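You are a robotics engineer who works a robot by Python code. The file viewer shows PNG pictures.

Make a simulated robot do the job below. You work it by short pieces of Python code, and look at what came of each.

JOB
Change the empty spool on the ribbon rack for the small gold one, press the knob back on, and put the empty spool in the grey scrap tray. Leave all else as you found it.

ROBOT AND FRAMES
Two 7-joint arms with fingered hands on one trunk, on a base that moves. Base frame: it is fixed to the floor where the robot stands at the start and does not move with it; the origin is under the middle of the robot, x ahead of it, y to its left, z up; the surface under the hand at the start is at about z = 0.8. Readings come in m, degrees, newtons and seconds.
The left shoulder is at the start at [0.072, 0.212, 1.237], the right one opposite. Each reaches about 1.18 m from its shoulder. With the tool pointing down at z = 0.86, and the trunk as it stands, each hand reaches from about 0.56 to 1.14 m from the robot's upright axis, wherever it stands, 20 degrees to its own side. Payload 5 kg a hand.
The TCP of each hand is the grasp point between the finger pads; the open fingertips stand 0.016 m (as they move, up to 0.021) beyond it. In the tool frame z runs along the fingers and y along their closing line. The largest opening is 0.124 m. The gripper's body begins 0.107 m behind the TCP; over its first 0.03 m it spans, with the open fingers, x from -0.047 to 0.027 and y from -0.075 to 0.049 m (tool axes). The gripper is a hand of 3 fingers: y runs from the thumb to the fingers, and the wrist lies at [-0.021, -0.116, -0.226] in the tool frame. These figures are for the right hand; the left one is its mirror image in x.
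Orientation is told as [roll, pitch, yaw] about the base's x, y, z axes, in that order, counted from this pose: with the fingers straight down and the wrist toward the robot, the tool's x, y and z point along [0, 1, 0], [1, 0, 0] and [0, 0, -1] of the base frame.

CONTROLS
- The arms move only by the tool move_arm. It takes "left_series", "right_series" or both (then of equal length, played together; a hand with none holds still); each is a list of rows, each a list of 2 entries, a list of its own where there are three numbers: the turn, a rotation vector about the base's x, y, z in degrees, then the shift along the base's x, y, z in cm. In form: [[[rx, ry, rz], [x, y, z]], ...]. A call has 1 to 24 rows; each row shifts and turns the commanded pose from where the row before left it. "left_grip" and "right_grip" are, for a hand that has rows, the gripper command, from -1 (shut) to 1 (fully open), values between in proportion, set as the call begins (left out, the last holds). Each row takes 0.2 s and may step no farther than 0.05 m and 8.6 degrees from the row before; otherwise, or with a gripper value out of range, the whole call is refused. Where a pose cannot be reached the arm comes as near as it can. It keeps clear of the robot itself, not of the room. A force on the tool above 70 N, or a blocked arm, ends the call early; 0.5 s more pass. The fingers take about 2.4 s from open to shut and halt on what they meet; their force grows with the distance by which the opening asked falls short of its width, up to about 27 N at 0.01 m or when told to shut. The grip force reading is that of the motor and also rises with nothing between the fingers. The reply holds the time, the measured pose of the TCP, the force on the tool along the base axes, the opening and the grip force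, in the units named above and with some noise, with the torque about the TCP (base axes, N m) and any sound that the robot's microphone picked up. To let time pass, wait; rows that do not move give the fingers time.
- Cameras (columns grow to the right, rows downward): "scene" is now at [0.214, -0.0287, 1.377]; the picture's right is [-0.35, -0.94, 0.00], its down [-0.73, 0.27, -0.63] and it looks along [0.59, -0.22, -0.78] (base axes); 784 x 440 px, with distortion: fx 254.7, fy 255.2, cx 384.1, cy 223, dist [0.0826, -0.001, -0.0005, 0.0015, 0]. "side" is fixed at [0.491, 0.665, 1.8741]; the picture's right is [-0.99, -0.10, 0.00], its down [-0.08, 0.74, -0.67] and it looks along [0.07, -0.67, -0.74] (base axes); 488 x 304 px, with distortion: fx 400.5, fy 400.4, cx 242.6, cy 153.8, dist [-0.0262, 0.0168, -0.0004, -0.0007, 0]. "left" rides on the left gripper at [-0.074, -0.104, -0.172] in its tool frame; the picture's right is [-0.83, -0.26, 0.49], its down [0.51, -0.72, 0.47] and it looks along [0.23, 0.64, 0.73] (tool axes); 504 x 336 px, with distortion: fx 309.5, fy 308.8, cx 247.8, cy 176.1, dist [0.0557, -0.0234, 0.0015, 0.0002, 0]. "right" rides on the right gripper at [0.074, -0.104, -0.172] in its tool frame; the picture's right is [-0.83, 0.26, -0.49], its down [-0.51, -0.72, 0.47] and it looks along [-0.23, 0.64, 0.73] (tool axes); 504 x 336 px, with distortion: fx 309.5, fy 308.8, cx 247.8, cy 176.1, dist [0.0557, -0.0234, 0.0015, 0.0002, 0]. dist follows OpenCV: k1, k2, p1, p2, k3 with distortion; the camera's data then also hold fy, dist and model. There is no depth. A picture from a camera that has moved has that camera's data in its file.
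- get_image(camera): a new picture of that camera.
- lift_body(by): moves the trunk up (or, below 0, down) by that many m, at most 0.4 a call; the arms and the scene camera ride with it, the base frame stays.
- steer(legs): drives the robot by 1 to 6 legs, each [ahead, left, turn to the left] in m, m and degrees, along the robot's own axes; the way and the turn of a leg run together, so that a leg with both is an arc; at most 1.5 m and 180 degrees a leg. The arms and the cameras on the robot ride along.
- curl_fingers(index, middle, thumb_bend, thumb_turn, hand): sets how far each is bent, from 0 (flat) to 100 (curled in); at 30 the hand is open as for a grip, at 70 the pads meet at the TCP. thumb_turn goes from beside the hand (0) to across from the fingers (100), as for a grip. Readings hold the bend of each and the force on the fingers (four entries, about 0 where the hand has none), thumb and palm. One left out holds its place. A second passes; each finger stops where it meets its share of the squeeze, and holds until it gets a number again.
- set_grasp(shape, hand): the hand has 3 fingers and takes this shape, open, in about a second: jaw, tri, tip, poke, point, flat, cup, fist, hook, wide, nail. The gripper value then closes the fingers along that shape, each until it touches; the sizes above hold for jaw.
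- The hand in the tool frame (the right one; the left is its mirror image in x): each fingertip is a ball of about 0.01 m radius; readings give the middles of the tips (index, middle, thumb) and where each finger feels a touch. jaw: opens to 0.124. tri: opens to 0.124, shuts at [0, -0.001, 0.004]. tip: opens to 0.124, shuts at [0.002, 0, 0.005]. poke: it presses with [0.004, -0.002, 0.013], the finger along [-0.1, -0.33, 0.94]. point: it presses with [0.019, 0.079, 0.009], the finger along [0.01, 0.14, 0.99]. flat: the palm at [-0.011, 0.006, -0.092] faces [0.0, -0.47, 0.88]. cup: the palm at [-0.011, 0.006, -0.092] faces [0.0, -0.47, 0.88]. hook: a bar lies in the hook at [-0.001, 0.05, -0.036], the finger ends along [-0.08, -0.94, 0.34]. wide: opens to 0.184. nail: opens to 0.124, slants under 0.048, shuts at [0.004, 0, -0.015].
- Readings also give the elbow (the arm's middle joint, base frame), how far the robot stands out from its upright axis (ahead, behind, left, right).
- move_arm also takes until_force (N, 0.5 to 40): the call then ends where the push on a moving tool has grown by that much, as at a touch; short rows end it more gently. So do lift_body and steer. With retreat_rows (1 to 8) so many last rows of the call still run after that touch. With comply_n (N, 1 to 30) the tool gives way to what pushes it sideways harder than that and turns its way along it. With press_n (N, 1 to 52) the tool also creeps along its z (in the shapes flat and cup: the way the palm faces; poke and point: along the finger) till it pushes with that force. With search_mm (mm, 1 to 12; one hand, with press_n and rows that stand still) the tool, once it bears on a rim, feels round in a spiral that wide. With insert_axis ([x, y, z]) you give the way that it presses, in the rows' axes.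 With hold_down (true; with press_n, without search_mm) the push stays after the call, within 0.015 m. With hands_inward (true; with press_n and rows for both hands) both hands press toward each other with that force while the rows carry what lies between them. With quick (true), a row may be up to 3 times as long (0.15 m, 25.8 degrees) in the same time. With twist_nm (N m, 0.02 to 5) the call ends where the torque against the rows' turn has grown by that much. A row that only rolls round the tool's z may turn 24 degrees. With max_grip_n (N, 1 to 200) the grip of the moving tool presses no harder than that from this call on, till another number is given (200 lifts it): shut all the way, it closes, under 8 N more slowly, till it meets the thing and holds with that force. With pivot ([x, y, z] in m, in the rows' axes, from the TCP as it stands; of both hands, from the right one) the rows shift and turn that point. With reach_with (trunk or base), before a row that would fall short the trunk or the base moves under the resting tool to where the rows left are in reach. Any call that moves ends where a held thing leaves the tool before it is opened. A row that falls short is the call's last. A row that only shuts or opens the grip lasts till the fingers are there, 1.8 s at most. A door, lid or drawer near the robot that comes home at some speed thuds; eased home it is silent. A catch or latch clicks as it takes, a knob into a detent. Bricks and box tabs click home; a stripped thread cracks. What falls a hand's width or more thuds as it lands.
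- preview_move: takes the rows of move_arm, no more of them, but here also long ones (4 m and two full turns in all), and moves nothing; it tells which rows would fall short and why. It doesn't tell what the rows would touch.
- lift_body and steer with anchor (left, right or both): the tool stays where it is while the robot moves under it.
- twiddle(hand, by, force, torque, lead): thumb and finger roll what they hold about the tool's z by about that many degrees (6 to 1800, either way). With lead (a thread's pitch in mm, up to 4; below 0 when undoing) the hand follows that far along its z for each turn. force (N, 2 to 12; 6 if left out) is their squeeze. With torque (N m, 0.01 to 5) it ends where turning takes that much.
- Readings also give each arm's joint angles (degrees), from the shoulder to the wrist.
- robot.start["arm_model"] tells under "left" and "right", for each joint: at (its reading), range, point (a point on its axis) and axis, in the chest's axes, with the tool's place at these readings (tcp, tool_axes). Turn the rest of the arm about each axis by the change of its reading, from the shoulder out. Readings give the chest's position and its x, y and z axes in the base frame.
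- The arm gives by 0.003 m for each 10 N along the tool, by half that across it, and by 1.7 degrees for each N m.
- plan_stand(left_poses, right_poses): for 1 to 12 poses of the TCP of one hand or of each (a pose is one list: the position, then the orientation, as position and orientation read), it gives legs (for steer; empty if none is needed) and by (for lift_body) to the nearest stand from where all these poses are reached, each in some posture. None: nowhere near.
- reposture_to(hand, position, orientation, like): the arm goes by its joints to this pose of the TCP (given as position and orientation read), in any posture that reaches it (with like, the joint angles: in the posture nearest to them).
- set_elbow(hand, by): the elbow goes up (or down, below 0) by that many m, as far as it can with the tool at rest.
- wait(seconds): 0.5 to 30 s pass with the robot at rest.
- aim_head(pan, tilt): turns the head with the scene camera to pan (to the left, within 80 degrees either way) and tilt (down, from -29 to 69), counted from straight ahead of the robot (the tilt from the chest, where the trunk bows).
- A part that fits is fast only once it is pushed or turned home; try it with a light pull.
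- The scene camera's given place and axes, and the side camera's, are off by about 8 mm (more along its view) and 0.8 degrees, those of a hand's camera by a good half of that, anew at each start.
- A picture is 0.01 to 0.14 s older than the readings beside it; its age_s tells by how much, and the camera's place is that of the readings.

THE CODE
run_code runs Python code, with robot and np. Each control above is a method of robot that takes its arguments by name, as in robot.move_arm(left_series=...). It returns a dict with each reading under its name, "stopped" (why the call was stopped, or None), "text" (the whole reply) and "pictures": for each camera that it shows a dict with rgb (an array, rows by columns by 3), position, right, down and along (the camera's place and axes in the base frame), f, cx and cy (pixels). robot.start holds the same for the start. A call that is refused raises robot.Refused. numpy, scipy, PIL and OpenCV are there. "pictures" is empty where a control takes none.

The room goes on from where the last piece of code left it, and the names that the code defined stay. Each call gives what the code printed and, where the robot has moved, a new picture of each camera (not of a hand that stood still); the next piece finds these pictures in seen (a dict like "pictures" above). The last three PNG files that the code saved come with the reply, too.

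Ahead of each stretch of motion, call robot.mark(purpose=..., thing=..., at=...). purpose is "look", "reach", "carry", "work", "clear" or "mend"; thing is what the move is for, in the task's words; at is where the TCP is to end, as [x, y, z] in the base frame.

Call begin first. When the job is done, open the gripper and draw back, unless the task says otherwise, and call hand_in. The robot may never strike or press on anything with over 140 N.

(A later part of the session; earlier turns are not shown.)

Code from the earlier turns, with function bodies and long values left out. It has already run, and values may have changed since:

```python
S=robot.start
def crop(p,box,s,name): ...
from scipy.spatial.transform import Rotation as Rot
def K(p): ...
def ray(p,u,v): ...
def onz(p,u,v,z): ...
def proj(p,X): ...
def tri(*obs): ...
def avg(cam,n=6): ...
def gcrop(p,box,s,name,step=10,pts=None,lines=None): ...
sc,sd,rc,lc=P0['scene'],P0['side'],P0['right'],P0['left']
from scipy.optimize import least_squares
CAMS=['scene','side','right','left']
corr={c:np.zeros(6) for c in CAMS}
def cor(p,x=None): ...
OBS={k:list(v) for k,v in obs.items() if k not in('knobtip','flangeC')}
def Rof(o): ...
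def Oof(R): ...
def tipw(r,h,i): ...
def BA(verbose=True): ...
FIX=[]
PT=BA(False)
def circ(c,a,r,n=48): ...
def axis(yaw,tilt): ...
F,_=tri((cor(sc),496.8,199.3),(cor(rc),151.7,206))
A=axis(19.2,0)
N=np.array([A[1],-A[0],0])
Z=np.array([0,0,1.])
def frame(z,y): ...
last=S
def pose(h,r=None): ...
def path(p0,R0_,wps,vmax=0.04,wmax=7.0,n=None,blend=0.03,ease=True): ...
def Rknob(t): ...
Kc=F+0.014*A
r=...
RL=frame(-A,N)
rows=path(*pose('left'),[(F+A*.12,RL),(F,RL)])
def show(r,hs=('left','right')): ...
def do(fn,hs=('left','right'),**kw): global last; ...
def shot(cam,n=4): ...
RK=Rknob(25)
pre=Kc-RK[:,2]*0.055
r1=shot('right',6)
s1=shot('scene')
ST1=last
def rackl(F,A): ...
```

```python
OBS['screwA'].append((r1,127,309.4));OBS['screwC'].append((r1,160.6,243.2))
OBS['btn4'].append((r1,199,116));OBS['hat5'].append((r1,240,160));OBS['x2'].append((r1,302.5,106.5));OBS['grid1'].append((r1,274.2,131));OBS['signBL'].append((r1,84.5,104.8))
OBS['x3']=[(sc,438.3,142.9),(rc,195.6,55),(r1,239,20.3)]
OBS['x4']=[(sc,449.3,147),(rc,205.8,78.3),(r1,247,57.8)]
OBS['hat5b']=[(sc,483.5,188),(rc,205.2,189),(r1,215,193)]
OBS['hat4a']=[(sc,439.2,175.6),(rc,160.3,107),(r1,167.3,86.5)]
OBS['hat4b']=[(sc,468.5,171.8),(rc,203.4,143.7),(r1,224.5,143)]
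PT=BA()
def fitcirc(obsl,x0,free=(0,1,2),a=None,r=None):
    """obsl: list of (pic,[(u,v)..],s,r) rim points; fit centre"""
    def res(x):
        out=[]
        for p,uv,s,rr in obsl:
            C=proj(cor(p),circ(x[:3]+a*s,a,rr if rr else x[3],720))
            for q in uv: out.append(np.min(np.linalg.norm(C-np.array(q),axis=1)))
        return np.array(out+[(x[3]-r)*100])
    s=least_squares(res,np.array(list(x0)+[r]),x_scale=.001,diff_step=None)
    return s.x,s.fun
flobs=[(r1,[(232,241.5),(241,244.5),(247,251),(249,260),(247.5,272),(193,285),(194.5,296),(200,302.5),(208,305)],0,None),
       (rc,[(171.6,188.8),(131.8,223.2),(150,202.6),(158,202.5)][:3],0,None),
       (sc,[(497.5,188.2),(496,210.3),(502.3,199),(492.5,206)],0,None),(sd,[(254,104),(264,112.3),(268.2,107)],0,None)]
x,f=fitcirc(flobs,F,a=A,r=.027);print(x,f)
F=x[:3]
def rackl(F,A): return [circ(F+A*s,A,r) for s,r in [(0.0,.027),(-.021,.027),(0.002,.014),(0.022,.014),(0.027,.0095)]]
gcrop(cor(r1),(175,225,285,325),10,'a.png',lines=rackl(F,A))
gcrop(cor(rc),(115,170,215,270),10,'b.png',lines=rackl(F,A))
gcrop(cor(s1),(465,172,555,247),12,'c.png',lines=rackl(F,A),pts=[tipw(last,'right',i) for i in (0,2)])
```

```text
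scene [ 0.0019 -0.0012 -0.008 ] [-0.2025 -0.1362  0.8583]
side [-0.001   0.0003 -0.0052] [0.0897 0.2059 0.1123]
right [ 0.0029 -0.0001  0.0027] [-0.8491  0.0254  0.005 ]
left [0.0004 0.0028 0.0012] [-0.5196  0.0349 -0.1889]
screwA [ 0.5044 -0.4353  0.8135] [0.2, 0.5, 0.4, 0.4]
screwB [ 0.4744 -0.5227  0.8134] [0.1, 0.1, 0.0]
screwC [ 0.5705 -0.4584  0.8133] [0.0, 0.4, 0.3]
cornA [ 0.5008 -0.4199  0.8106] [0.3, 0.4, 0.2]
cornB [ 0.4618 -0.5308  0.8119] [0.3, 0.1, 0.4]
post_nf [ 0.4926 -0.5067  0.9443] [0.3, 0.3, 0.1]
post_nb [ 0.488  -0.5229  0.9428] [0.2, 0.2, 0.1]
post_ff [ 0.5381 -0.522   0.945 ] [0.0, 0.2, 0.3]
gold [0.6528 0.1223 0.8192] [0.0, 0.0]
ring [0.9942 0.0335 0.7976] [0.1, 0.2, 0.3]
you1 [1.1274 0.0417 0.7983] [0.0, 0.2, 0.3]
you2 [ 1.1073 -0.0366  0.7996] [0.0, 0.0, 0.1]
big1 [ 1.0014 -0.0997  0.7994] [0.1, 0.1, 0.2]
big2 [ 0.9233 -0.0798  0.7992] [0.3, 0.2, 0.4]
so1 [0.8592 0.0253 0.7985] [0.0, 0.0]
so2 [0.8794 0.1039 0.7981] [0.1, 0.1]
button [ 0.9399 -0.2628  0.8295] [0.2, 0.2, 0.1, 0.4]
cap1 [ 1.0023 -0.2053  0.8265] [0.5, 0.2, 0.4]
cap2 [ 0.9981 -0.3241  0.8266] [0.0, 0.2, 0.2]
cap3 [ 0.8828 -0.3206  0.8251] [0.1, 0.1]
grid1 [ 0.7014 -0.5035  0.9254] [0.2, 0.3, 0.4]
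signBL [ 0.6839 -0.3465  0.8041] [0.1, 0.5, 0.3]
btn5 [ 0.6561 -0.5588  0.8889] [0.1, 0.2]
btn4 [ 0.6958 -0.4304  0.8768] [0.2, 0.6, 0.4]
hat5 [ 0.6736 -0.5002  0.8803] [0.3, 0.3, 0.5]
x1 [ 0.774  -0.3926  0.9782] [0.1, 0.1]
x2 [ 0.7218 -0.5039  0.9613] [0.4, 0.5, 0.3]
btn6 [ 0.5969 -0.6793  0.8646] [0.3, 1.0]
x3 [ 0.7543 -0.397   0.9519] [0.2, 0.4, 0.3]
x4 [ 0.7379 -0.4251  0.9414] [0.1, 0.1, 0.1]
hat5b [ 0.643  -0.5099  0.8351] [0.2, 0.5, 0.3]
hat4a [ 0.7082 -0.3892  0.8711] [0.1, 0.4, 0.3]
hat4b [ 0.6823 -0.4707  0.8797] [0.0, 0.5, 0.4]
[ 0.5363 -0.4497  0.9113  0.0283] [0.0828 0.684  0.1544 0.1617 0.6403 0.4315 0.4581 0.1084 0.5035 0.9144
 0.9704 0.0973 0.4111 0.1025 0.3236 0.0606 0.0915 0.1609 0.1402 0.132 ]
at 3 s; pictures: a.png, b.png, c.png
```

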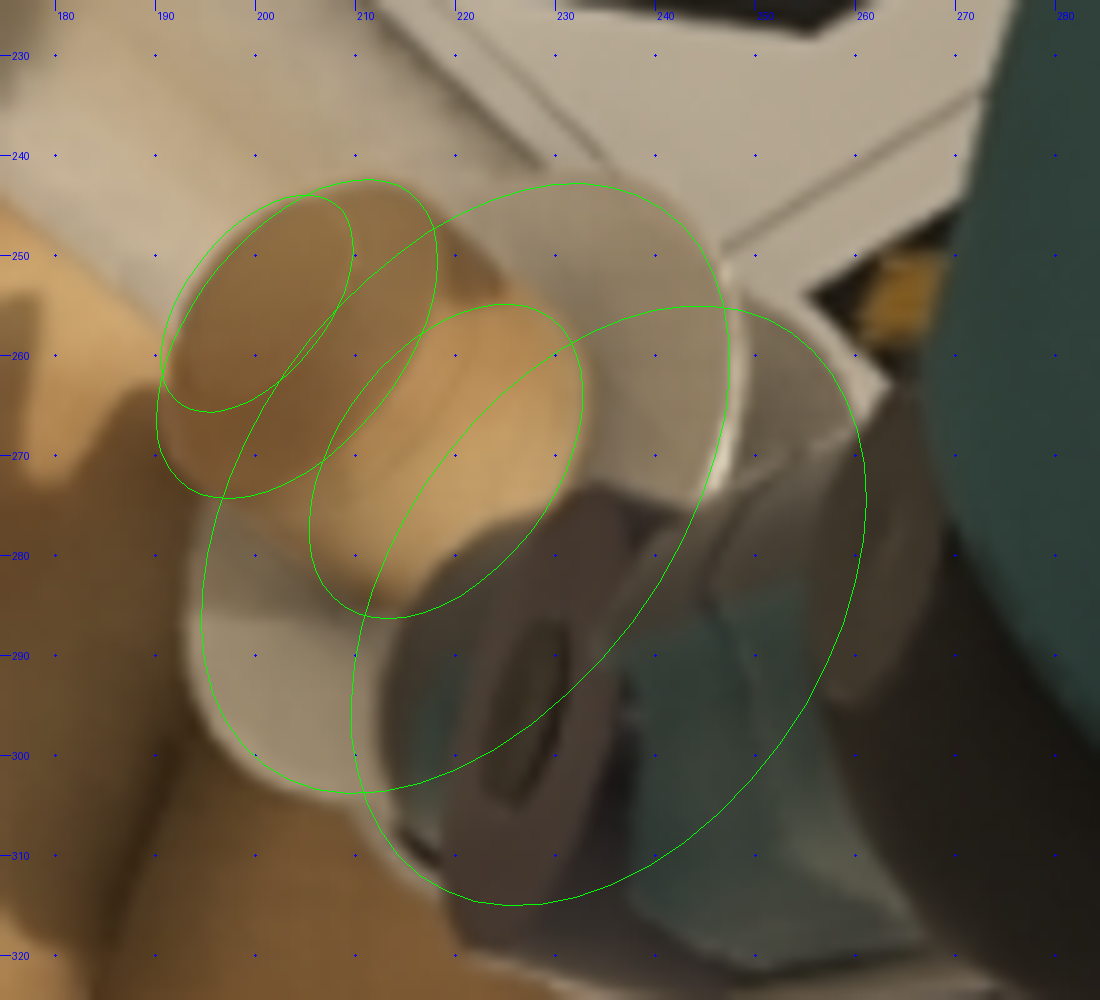

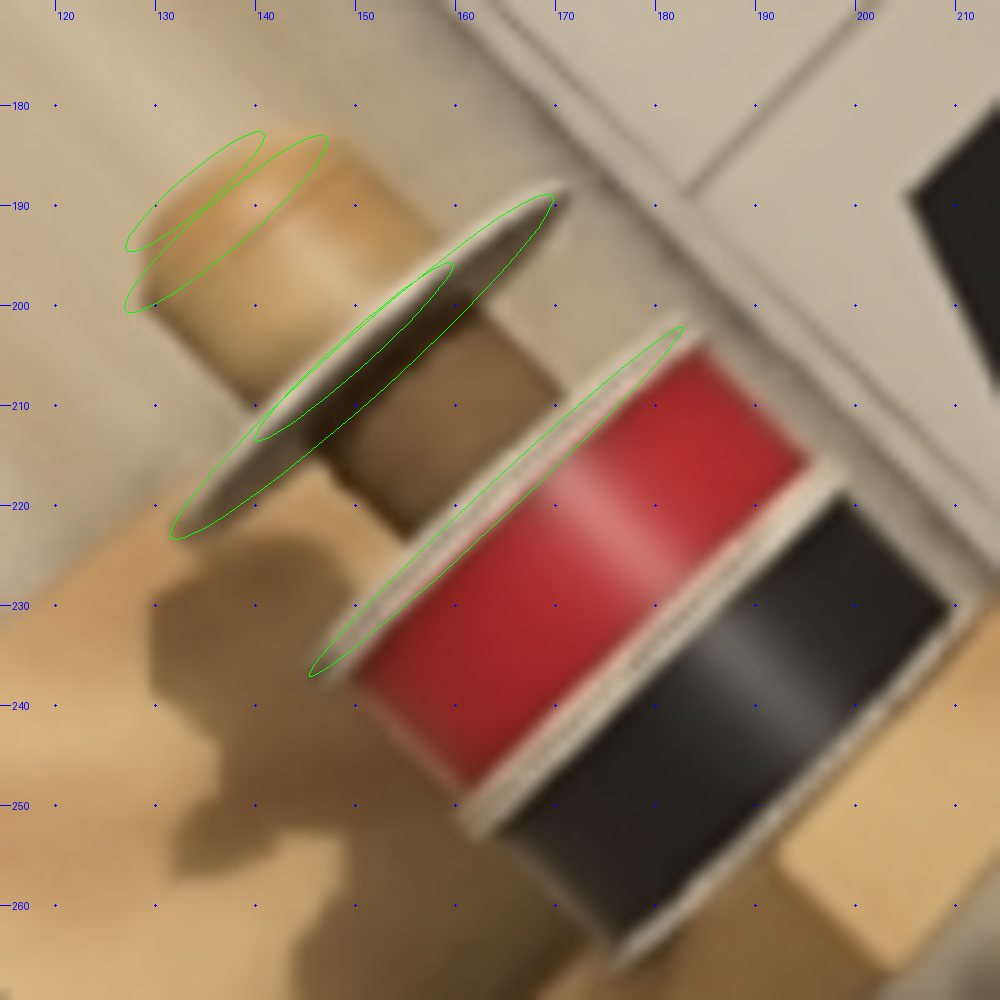

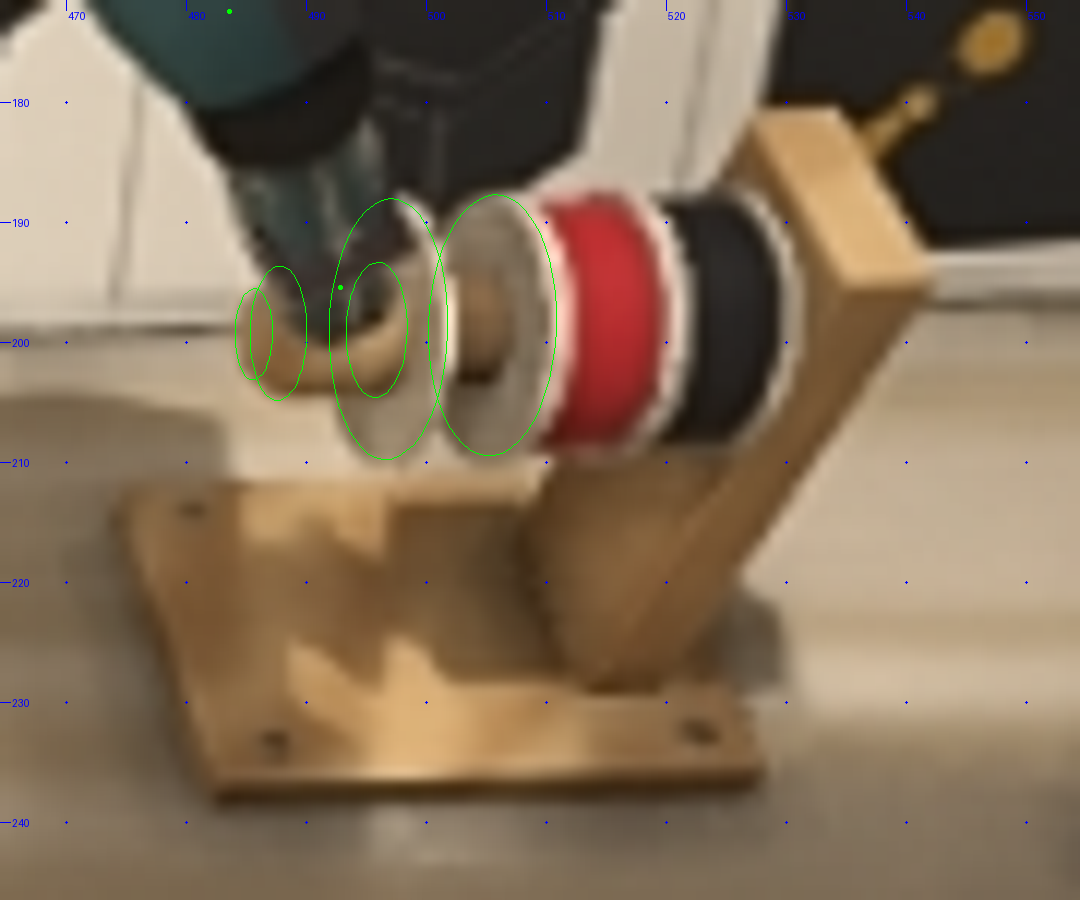

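```python
print(proj(cor(r1),[tipw(last,'right',i) for i in (0,2)]), proj(cor(rc),[tipw(S,'right',i) for i in (0,1)]))
Kc=F+0.0145*A+0.001*Z;print(Kc)
robot.mark(purpose='reach',thing='knob',at=[float(v) for v in Kc])
do('move_arm',('right',),right_series=path(*pose('right'),[(Kc,RK)],vmax=0.018),right_grip=-0.2)
r2=shot('right',6);s2=shot('scene')
def rackl(F,A): return [circ(F+A*s,A,r) for s,r in [(0.0,.028),(-.021,.028),(0.002,.014),(0.021,.014),(0.025,.0095)]]
gcrop(cor(r2),(170,160,320,336),6,'a.png',lines=rackl(F,A),pts=[tipw(last,'right',i) for i in (0,2)])
gcrop(cor(s2),(465,172,555,247),12,'c.png',lines=rackl(F,A),pts=[tipw(last,'right',i) for i in (0,2)])
```

```text
[[260.4691 196.245 ]
 [229.5422 298.8658]] [[259.4888 160.9167]
 [282.8611 175.8293]]
[ 0.5411 -0.436   0.9123]
t 4.1 stopped None
right pos [0.5404, -0.4357, 0.9117] ori [-25.0, -0.3, -19.4] F [0.6, -0.4, 0.2] M [-0.01, -0.02, -0.03] open 0.0489 gf 0.0
   ff [0.1, 0.0, 0.1, 0.0, 0.0, 0.1] tips [[-0.0007, 0.0342, 0.0053], [-0.0128, -0.0046, -0.0566], [-0.0003, -0.036, 0.0036]] q [-12.3, 129.7, 7.4, 135.6, 42.6, -69.3, 101.1] elbow [0.2987, -0.5773, 1.4508]
  > right joints allow a turn about the tool's z of: [80.0, -50.0]
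at 4 s; pictures: scene, right, side, a.png, c.png
```

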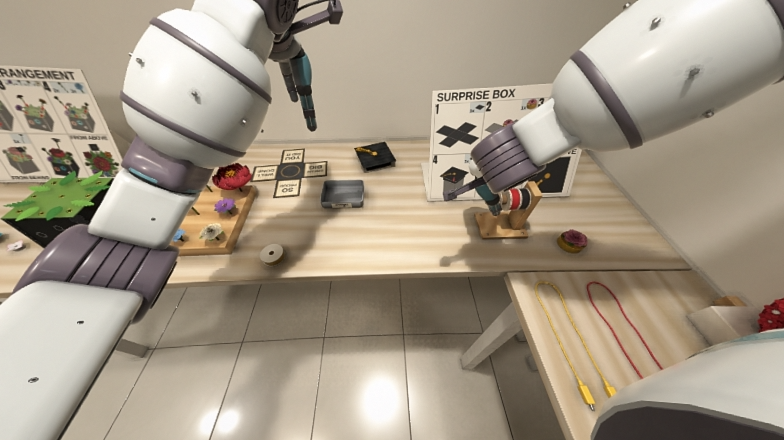

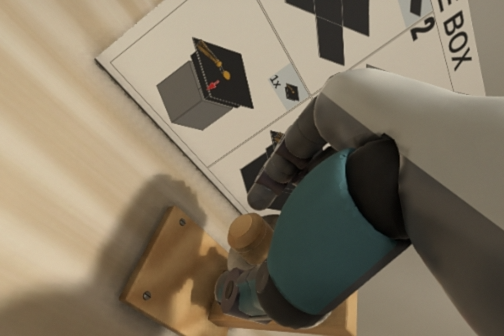

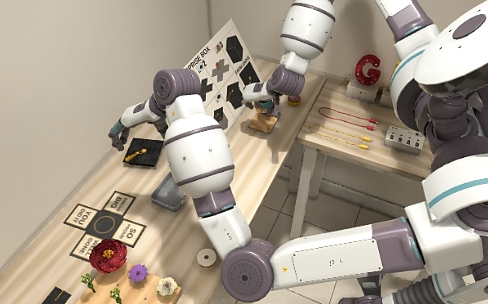

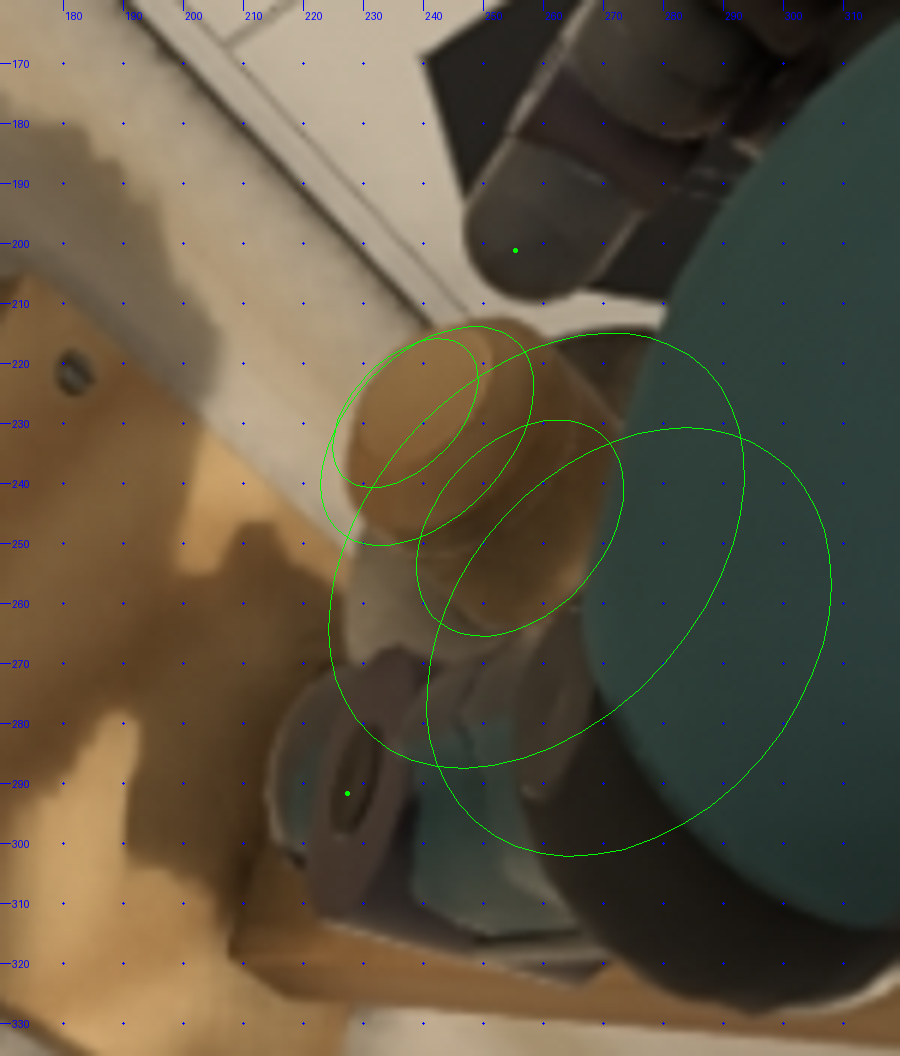

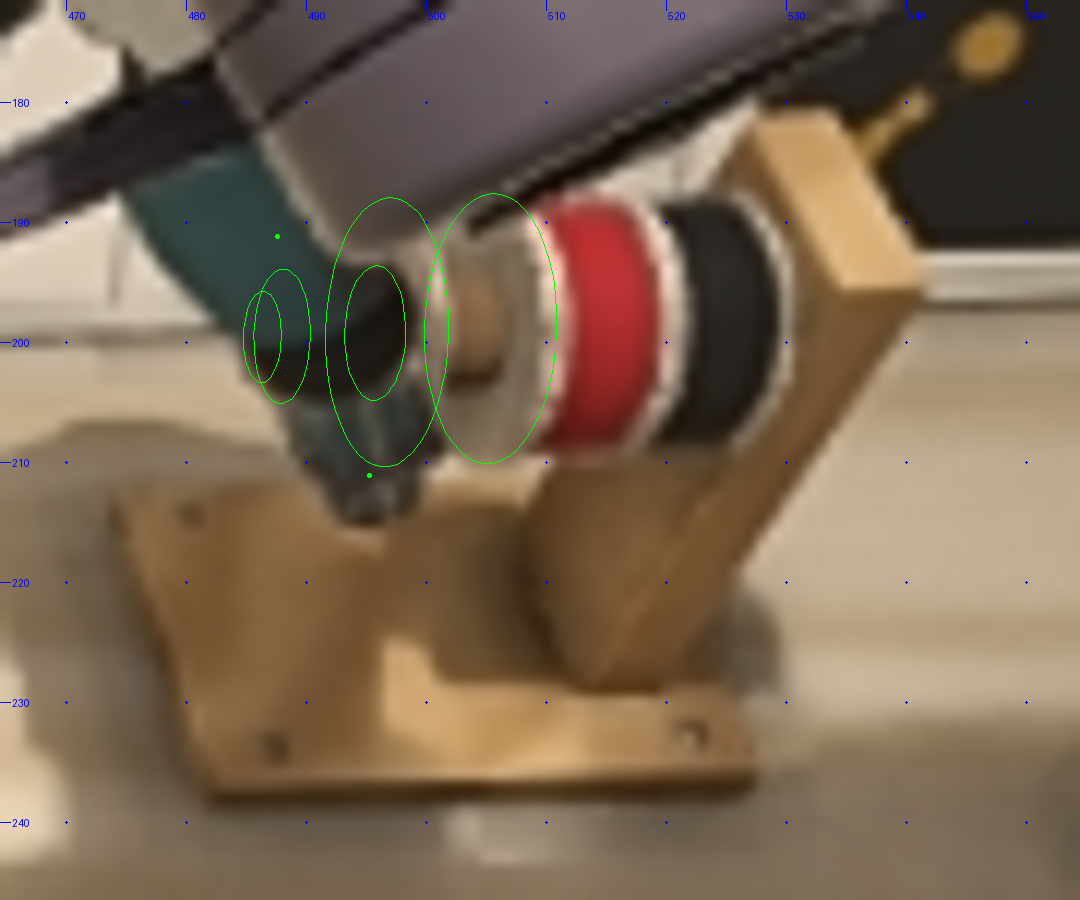

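```python
gcrop(cor(r2),(80,20,330,320),4,'a.png',pts=[PT[k] for k in ['signBL','btn4','hat5','hat4a','hat4b','hat5b','screwA','screwC','x4','grid1']])
rr=[robot.get_image(camera='right') for i in range(5)]
print(rr[0].keys())
for r in rr: print(r['pictures']['right']['position'],r['pictures']['right']['along'])
```

```text
dict_keys(['stopped', 'text', 'taken', 'pictures'])
[ 0.489  -0.2714  1.0371] [ 0.4361 -0.7025 -0.5624]
[ 0.489  -0.2714  1.0371] [ 0.4361 -0.7025 -0.5624]
[ 0.489  -0.2714  1.0371] [ 0.4361 -0.7025 -0.5624]
[ 0.489  -0.2714  1.0371] [ 0.4361 -0.7025 -0.5624]
[ 0.489  -0.2714  1.0371] [ 0.4361 -0.7025 -0.5624]
at 4 s; pictures: a.png
```

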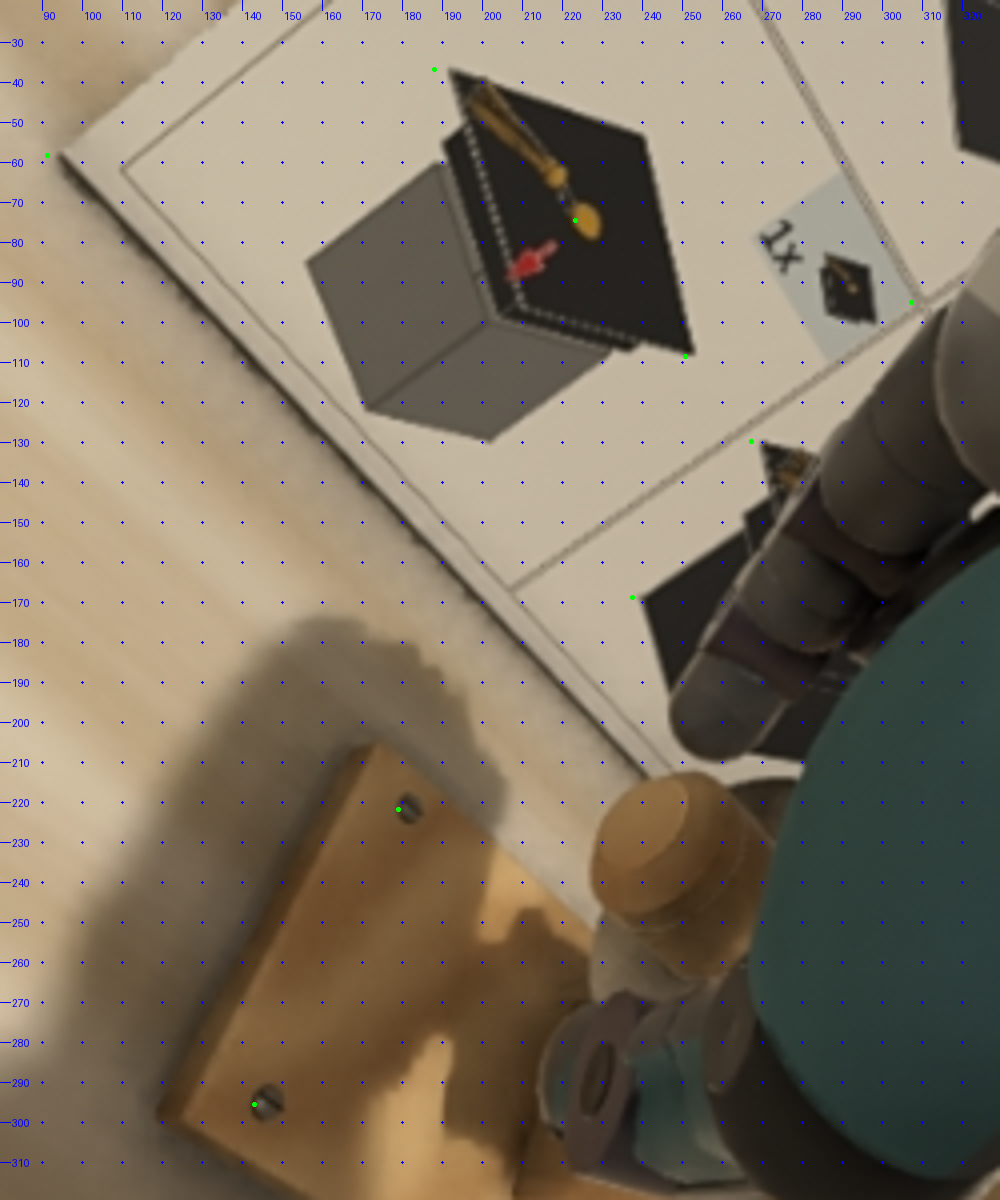

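```python
def camtool(p,r,h):
    t,R=pose(h,r);M=np.stack([p['right'],p['down'],p['along']],1);return R.T@(p['position']-t),R.T@M
for p,r in [(rc,S),(r1,ST1),(r2,last)]:
    a,M=camtool(p,r,'right');print(a,M[:,2],M[:,0])
ST2=last
for k,uv in {'signBL':(94.3,57.3),'btn4':(226.2,74.8),'hat4a':(191.4,36.2),'hat4b':(253.2,108),'hat5':(269.4,129.7),'hat5b':(239.3,168.7),'screwA':(146.2,295),'screwC':(181.8,221.4),'grid1':(310.4,95.6)}.items(): OBS[k].append((r2,*uv))
def cor(p,x=None,dv=None):
    x=corr[p['cam']] if x is None else x
    x=x+(p.get('dv',np.zeros(6)) if dv is None else dv)
    M=np.stack([p['right'],p['down'],p['along']],1)
    U,_,Vt=np.linalg.svd(M);M=U@Vt
    q=dict(p);q['position']=p['position']+M@x[:3];M2=M@Rot.from_rotvec(x[3:]).as_matrix()
    q['right'],q['down'],q['along']=M2.T;return q
def fproj(p,X):
    X=np.atleast_2d(X)-p['position'];z=X@p['along'];x=X@p['right']/z;y=X@p['down']/z
    k1,k2,p1,p2,k3=p['dist'];r2_=x*x+y*y;f=1+k1*r2_+k2*r2_**2
    return np.stack([p['f']*(x*f+2*p1*x*y+p2*(r2_+2*x*x))+p['cx'],p['fy']*(y*f+p1*(r2_+2*y*y)+2*p2*x*y)+p['cy']],1)
def BA(verbose=True):
    keys=list(OBS);X0=[tri(*[(cor(p),u,v) for p,u,v in OBS[k]])[0] for k in keys]
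    views={}
    for j,k in enumerate(keys):
        for p,u,v in OBS[k]: views.setdefault(id(p),[p,[],[]]);views[id(p)][1].append(j);views[id(p)][2].append((u,v))
    V=list(views.values());o=24+6*len(V)
    def res(x):
        r=[];cs={c:x[6*i:6*i+6] for i,c in enumerate(CAMS)};X=x[o:].reshape(-1,3)
        for i,(p,js,uv) in enumerate(V):
            dv=x[24+6*i:30+6*i];q=cor(p,cs[p['cam']],dv)
            r.append(((fproj(q,X[js])-np.array(uv))/(0.4 if p['cam'] in('scene','side') else 0.6)).ravel())
            s=0.1 if p['cam']=='side' else 1
            r.append(dv[:3]/(.0007*s));r.append(dv[3:]/(np.radians(.15)*s))
            for p2,u,v,Xf,sg in FIX:
                if p2 is p: r.append((fproj(q,Xf)[0]-[u,v])/sg)
        for c in CAMS:
            s=1 if c in('scene','side') else 0.55
            r.append(cs[c][:3]/(np.array([.005,.005,.008])*s));r.append(cs[c][3:]/(np.radians(.5)*s))
        return np.concatenate(r)
    x0=np.concatenate([corr[c] for c in CAMS]+[v[0].get('dv',np.zeros(6)) for v in V]+X0)
    s=least_squares(res,x0,loss='soft_l1',x_scale=0.01,f_scale=2)
    for i,c in enumerate(CAMS): corr[c]=s.x[6*i:6*i+6]
    for i,v in enumerate(V): v[0]['dv']=s.x[24+6*i:30+6*i]
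    PT={k:s.x[o+3*j:o+3+3*j] for j,k in enumerate(keys)}
    for c in CAMS: print(c,corr[c][:3],np.degrees(corr[c][3:]))
    for v in V: print('  view',v[0]['cam'],v[0]['dv'][:3],np.degrees(v[0]['dv'][3:]))
    for k in keys:
        e=[round(float(np.linalg.norm(proj(cor(p),PT[k])[0]-[u,v])),1) for p,u,v in OBS[k]]
        if verbose or max(e)>1 or k in('screwA','screwB','screwC','gold','ring'): print(k,PT[k],e)
    return PT
PT=BA(False)
x,f=fitcirc(flobs,F,a=A,r=.028);print(x,f);F=x[:3]
gcrop(cor(r2),(170,160,320,336),6,'a.png',lines=rackl(F,A),pts=[tipw(last,'right',i) for i in (0,2)])
for i in (0,2):
    d=tipw(last,'right',i)-F;print(d@A,d@N,d@Z)
```

```text
[ 0.0739 -0.1023 -0.1731] [-0.2318  0.6417  0.7312] [-0.8311  0.26   -0.4916]
[ 0.0743 -0.1031 -0.1721] [-0.2308  0.6418  0.7313] [-0.8315  0.26   -0.4907]
[ 0.0718 -0.1024 -0.1724] [-0.2301  0.6417  0.7316] [-0.8303  0.2625 -0.4915]
scene [ 0.0041 -0.0016 -0.0061] [ 0.0628 -0.2675  0.8061]
side [-0.0013  0.0013 -0.0035] [0.2221 0.116  0.2821]
right [0.0022 0.0008 0.0038] [-0.2544  0.2983  0.0859]
left [-0.0002  0.0015  0.0003] [-0.2266 -0.0356 -0.2615]
  view scene [ 0.0001 -0.     -0.    ] [ 0.0056 -0.0233  0.0575]
  view right [-0.0001  0.0002  0.0003] [-0.1096 -0.0152  0.0309]
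  view side [-0.  0. -0.] [0.0002 0.0001 0.0002]
  view right [ 0.0007 -0.     -0.0002] [0.0098 0.1547 0.0289]
  view right [-0.0003 -0.0001 -0.    ] [ 0.0245 -0.0448 -0.0345]
  view left [-0.      0.0001  0.    ] [-0.0637 -0.0106 -0.0723]
screwA [ 0.5076 -0.4357  0.8165] [0.3, 0.1, 0.2, 0.1, 0.1]
screwB [ 0.4773 -0.5219  0.8168] [0.1, 0.0, 0.0]
screwC [ 0.5737 -0.4592  0.8159] [0.2, 0.2, 0.1, 0.1]
gold [0.6558 0.1204 0.8207] [0.0, 0.0]
ring [0.9959 0.0321 0.8016] [0.1, 0.2, 0.2]
[ 0.5388 -0.4504  0.9129  0.0282] [0.2379 0.5799 0.1509 0.1474 0.6498 0.3184 0.3335 0.1687 0.4598 0.1752
 0.2427 0.4103 0.2831 0.1738 0.3484 0.0727 0.1332 0.1236 0.2371 0.0173]
0.011375078963741977 0.03089662261724169 -0.005528237569578209
0.012701111978218835 -0.039305396119805984 -0.004524145099872201
at 4 s; pictures: a.png
```

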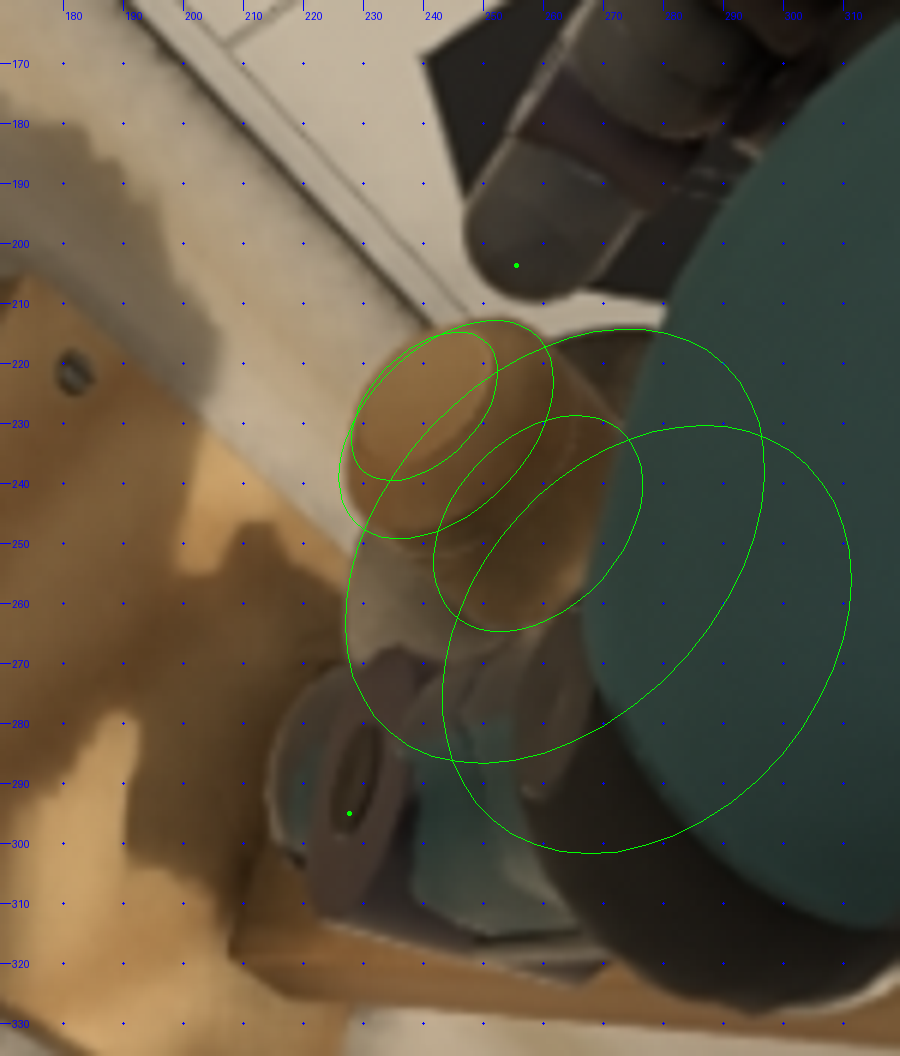

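```python
def row(d,rot=(0,0,0)): return [[float(v) for v in rot],[float(v)*100 for v in d]]
Z0=row([0,0,0])
do('move_arm',('right',),right_series=[row(N*0.0025+Z*0.001+A*0.001),Z0,Z0,Z0,Z0,Z0],right_grip=-1)
r3=shot('right',6);ST3=last
gcrop(cor(r3),(170,160,320,336),6,'a.png',lines=rackl(F,A),pts=[tipw(last,'right',i) for i in (0,2)])
print(last['text'])
```

```text
t 6.4 stopped None
right pos [0.5432, -0.4367, 0.9111] ori [-25.0, -0.4, -19.5] F [-0.8, -2.9, -0.1] M [0.0, -0.04, -0.07] open 0.0213 gf 26.9
   ff [23.5, 0.0, 0.1, 0.0, 23.5, 0.0] tips [[0.0027, 0.0168, 0.0051], [-0.0131, -0.0038, -0.0672], [-0.0005, -0.0241, 0.0025]] q [-12.7, 130.0, 7.9, 135.2, 43.0, -69.4, 101.1] elbow [0.3026, -0.5744, 1.4566]
  > right_touch: [[0.0026, 0.0114, 0.0043], -, [0.0009, -0.0163, 0.0014]]
  > right joints allow a turn about the tool's z of: [80.0, -50.0]
time: 6.4
left_position: [0.8302, -0.065, 1.0801]
left_orientation: [0.0, 0.0, 0.0]
left_wrist_force: [0.2, 0.2, 0.2]
left_mean force: [-0.04, 0.14, -0.03]
left_moment: [-0.03, 0.01, 0.03]
left_opening: 0.1236
left_grasp_force: 0.1
left_shape: jaw
left_bend: [30.0, 30.0, 30.0, 97.0]
left_finger forces: [0.1, 0.0, 0.1, 0.1, 0.0, 0.0]
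left_fingertips: [[-0.0086, 0.0702, 0.0042], [0.0164, 0.0715, 0.005], [0.0004, -0.0716, 0.0015]]
left_joint angles: [91.6, 8.8, -44.6, 91.5, 25.7, -104.7, 46.2]
left_elbow: [0.5113, 0.2593, 1.0545]
right_position: [0.5432, -0.4367, 0.9111]
right_orientation: [-25.0, -0.4, -19.5]
right_wrist_force: [-0.8, -2.9, -0.1]
right_mean force: [-0.36, -0.71, 0.19]
right_moment: [0.0, -0.04, -0.07]
right_opening: 0.0213
right_grasp_force: 26.9
right_shape: tip
right_bend: [65.0, 99.0, 62.0, 100.0]
right_finger forces: [23.5, 0.0, 0.1, 0.0, 23.5, 0.0]
right_fingertips: [[0.0027, 0.0168, 0.0051], [-0.0131, -0.0038, -0.0672], [-0.0005, -0.0241, 0.0025]]
right_touch: [[0.0026, 0.0114, 0.0043], -, [0.0009, -0.0163, 0.0014]]
right_joint angles: [-12.7, 130.0, 7.9, 135.2, 43.0, -69.4, 101.1]
right_elbow: [0.3026, -0.5744, 1.4566]
right joints allow a turn about the tool's z of: [80.0, -50.0]
trunk travel left (down, up): [-0.432, 0.132]
robot x, y, heading: [-0.0007, -0.0023, -0.4]
stands out: [0.925, 0.26, 0.346, 0.672]
chest position: [0.0549, -0.0002, 1.2462]
chest axes: [[0.8885, 0.0, -0.4588], [0.0002, 1.0, 0.0005], [0.4588, -0.0005, 0.8885]]
head pan, tilt: [-20.2, 50.9]
at 6 s; pictures: scene, right, side, a.png
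```

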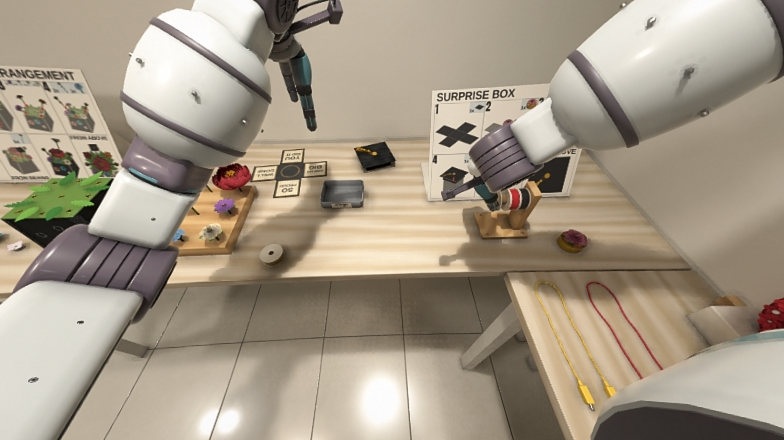

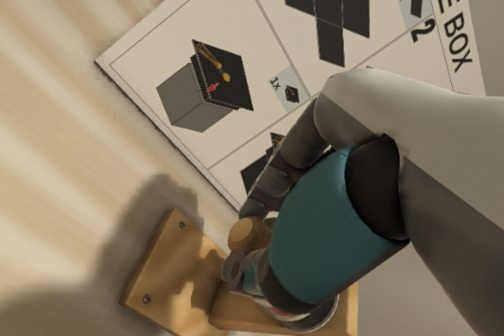

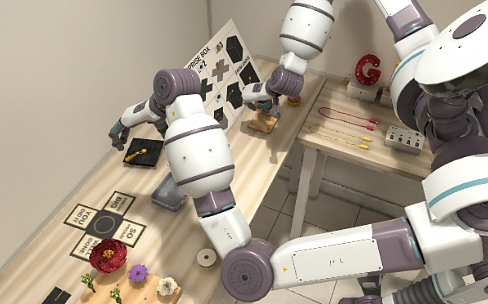

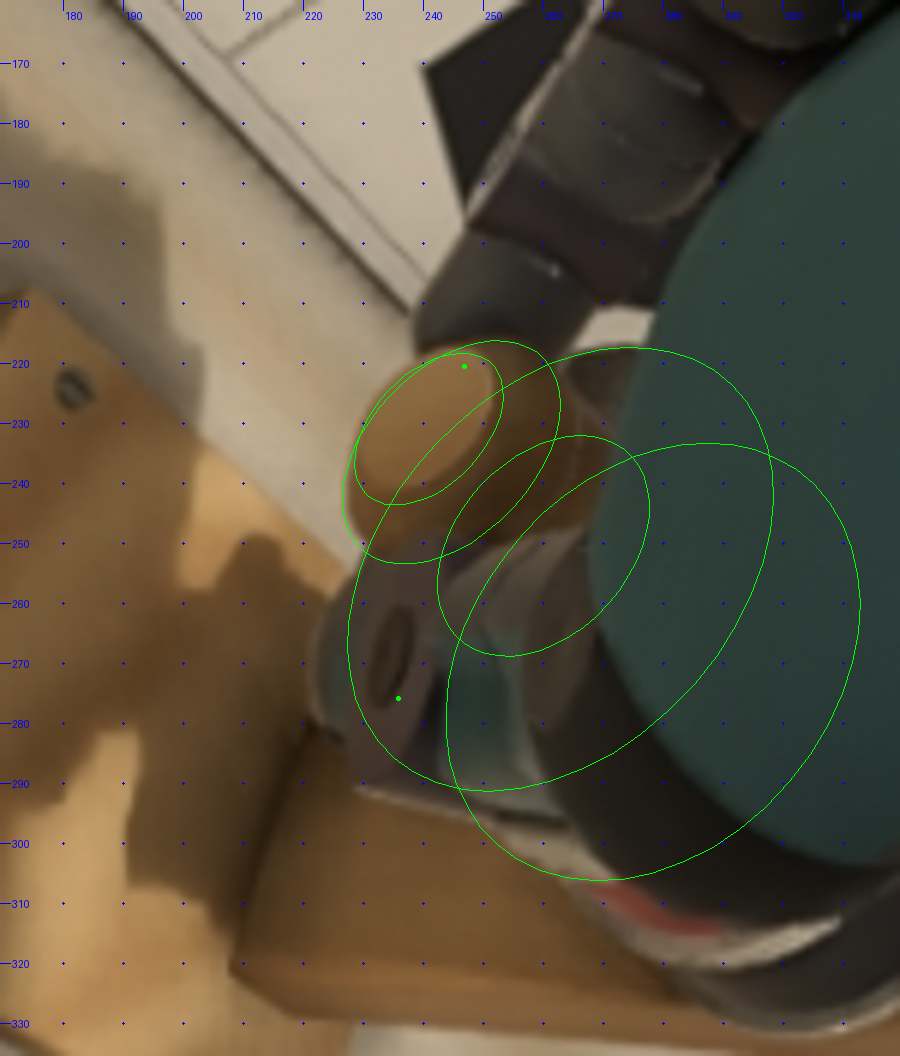

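```python
CMD={'right':pose('right'),'left':pose('left')}
SEAT=CMD['right']
def acc(h,rows):
    p,R=CMD[h]
    for rot,d in rows: p=p+np.array(d)/100;R=Rot.from_rotvec(rot,degrees=True).as_matrix()@R
    CMD[h]=(p,R)
def mv(hs=None,**kw):
    hs=hs or tuple(h for h in('left','right') if h+'_series' in kw)
    r=do('move_arm',hs,**kw)
    for h in('left','right'):
        if h+'_series' in kw:
            if r['stopped'] or 'press_n' in kw or 'comply_n' in kw: CMD[h]=pose(h)
            else: acc(h,kw[h+'_series'])
            print('   meas-cmd',(pose(h)[0]-CMD[h][0])*1000,Rot.from_matrix(pose(h)[1]@CMD[h][1].T).as_rotvec(degrees=True))
            f=np.array(r.get(h+'_mean force',r[h+'_wrist_force']));print('   F(A,N,Z)',f@A,f@N,f[2],' pos rel F',(pose(h)[0]-F)@np.stack([A,N,Z],1))
    return r
robot.mark(purpose='work',thing='knob',at=[float(v) for v in SEAT[0]+A*0.036])
mv(right_series=[row(A*d) for d in [.002,.003,.003,.004,.004,.005,.005,.005,.005]],until_force=35)
r4=shot('right',6);ST4=last;s4=shot('scene')
gcrop(cor(r4),(170,160,380,336),5,'a.png',lines=rackl(F,A),pts=[tipw(last,'right',i) for i in (0,2)])
gcrop(cor(s4),(450,172,555,247),10,'b.png')
```

```text
t 9.3 stopped None
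right pos [0.5551, -0.401, 0.9121] ori [-24.9, -0.2, -19.3] F [0.4, -1.0, -0.2] M [0.0, 0.04, -0.01] open 0.0208 gf 27.0
   ff [25.5, 0.0, 0.0, 0.1, 25.4, 0.0] tips [[0.0014, 0.0173, 0.0056], [-0.0129, -0.003, -0.0712], [0.0, -0.023, 0.0029]] q [-16.6, 132.7, 14.1, 134.8, 46.2, -71.7, 102.6] elbow [0.3274, -0.5558, 1.4508]
  > right_touch: [[0.0019, 0.011, 0.0026], -, [0.0001, -0.016, 0.0018]]
  > right joints allow a turn about the tool's z of: [80.0, -60.0]
  > heard: pop
   meas-cmd [0.0608 1.7025 1.    ] [0.1608 0.1554 0.2005]
   F(A,N,Z) -0.8128297115420478 0.7066171948335758 -0.2  pos rel F [ 0.052  -0.0008 -0.0008]
at 9 s; pictures: scene, right, side, a.png, b.png
```

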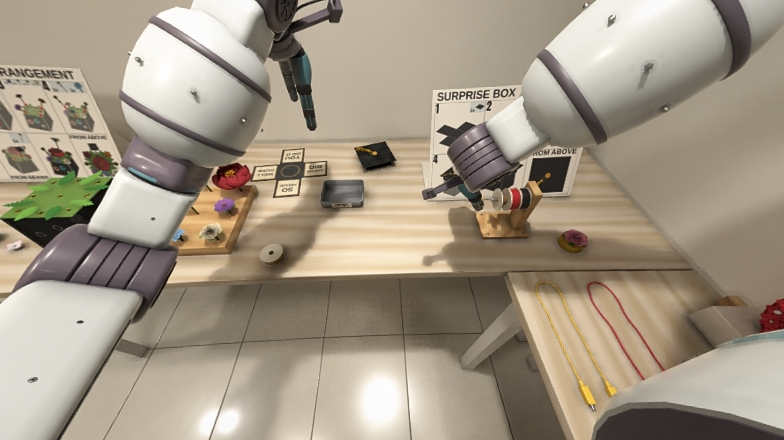

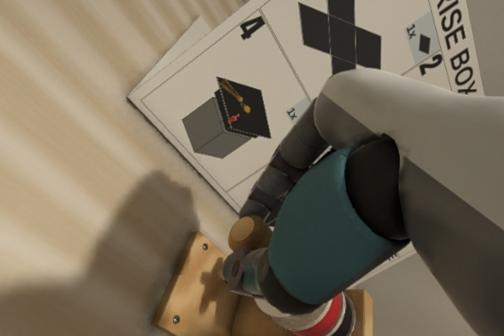

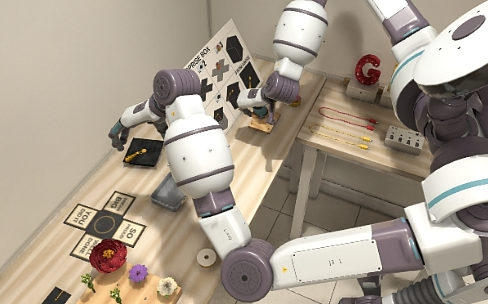

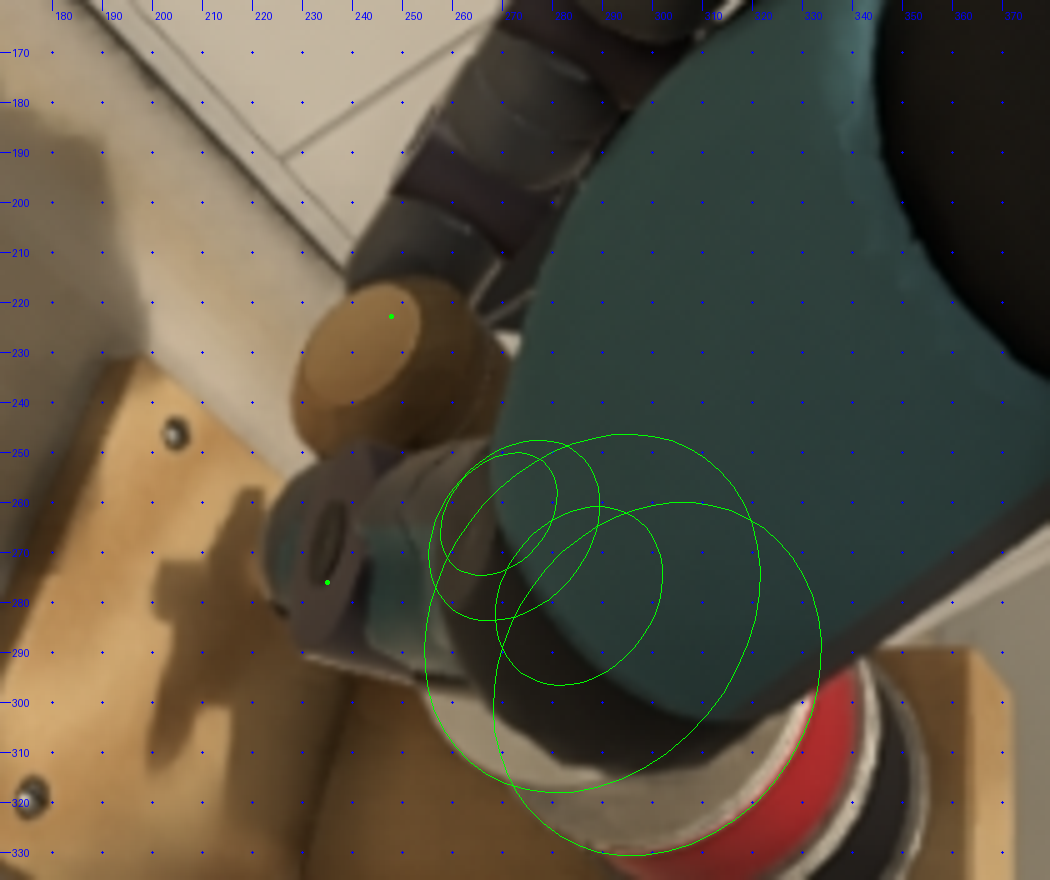

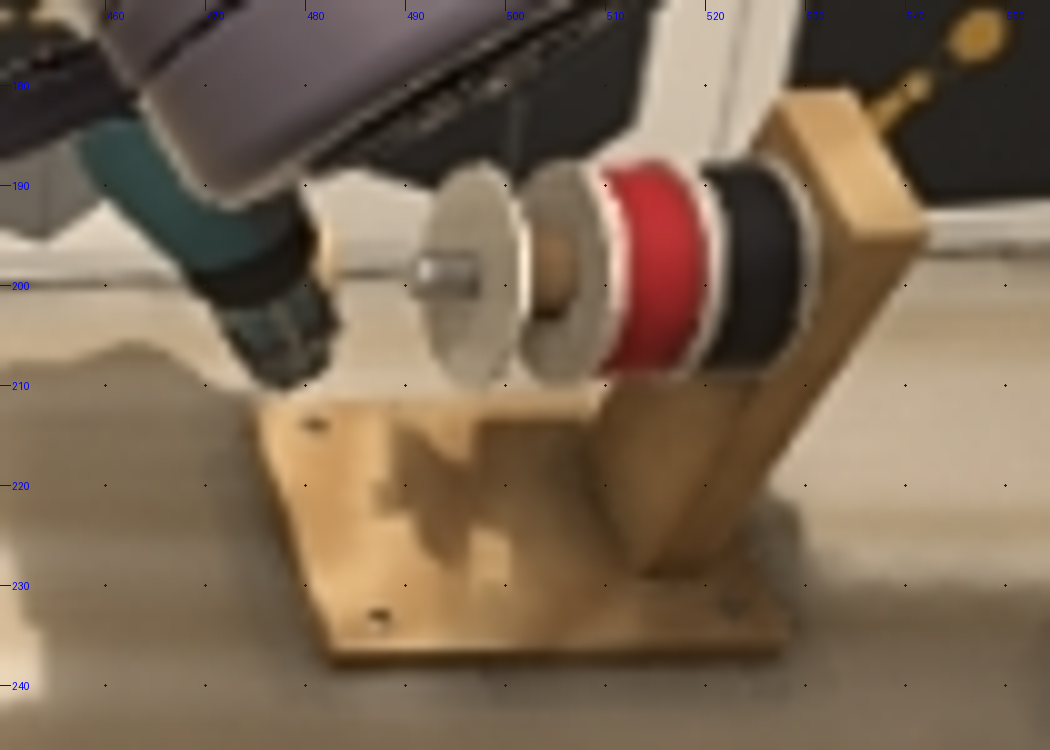

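```python
OUT=CMD['right']
def campose(h,p,R):
    sgn=1 if h=='right' else -1
    ref=rc if h=='right' else lc
    a,M=camtool(ref,S,h);q=dict(ref);q.pop('dv',None);q['position']=p+R@a;q['right'],q['down'],q['along']=(R@M).T;return cor(q)
for t,pw in [(0,F-0.05*A+0.09*Z),(0,F-0.06*A+0.10*Z+0.0*N),(10,F-0.06*A+0.10*Z-0.02*N),(10,F-0.07*A+0.09*Z-0.03*N),(0,F-0.06*A+0.09*Z-0.03*N)]:
    q=campose('right',pw,Rknob(t));print(t,pw,proj(q,[F+0.013*A,F+0.05*A,F-0.022*A]).round(0).tolist(),np.linalg.norm(q['position']-F),(q['position']-F)@np.stack([A,N,Z],1))
    print(robot.preview_move(right_series=path(*CMD['right'],[(OUT[0]+Z*0.07,Rknob(20)),(pw,Rknob(t))]))['text'].split('\n')[0])
def RLr(roll): return frame(-A,N*np.cos(np.radians(roll))-Z*np.sin(np.radians(roll)))
for roll in [0,15,25]:
    rows=path(*pose('left'),[(F+A*.12,RLr(roll)),(F,RLr(roll))]);print(roll,len(rows),robot.preview_move(left_series=rows)['text'])
```

```text
0 [ 0.5224 -0.4976  1.0029] [[129.0, 242.0], [86.0, 221.0], [168.0, 261.0]] 0.28025865040202486 [ 0.0208 -0.0999  0.261 ]
every row is in reach
0 [ 0.5191 -0.507   1.0129] [[116.0, 241.0], [72.0, 220.0], [154.0, 259.0]] 0.28905081779357 [ 0.0108 -0.0999  0.271 ]
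every row is in reach
10 [ 0.5002 -0.5004  1.0129] [[113.0, 206.0], [71.0, 180.0], [149.0, 227.0]] 0.28554062382610984 [ 0.0394 -0.1199  0.2561]
every row is in reach
10 [ 0.4875 -0.5066  1.0029] [[113.0, 186.0], [70.0, 159.0], [150.0, 209.0]] 0.27985781093101475 [ 0.0294 -0.1299  0.2461]
every row is in reach
0 [ 0.4907 -0.4972  1.0029] [[136.0, 208.0], [96.0, 187.0], [172.0, 226.0]] 0.2917575107634878 [ 0.0108 -0.1299  0.261 ]
every row is in reach
0 18 every row is in reach
left fingertips at the last pose, as now bent (base frame): [[0.604, -0.479, 0.922], [0.604, -0.48, 0.897], [0.47, -0.43, 0.913]]
15 18 every row is in reach
left fingertips at the last pose, as now bent (base frame): [[0.603, -0.479, 0.904], [0.597, -0.478, 0.88], [0.471, -0.431, 0.932]]
25 18 every row is in reach
left fingertips at the last pose, as now bent (base frame): [[0.601, -0.478, 0.892], [0.59, -0.475, 0.869], [0.475, -0.432, 0.944]]
at 9 s; pictures: scene, side
```

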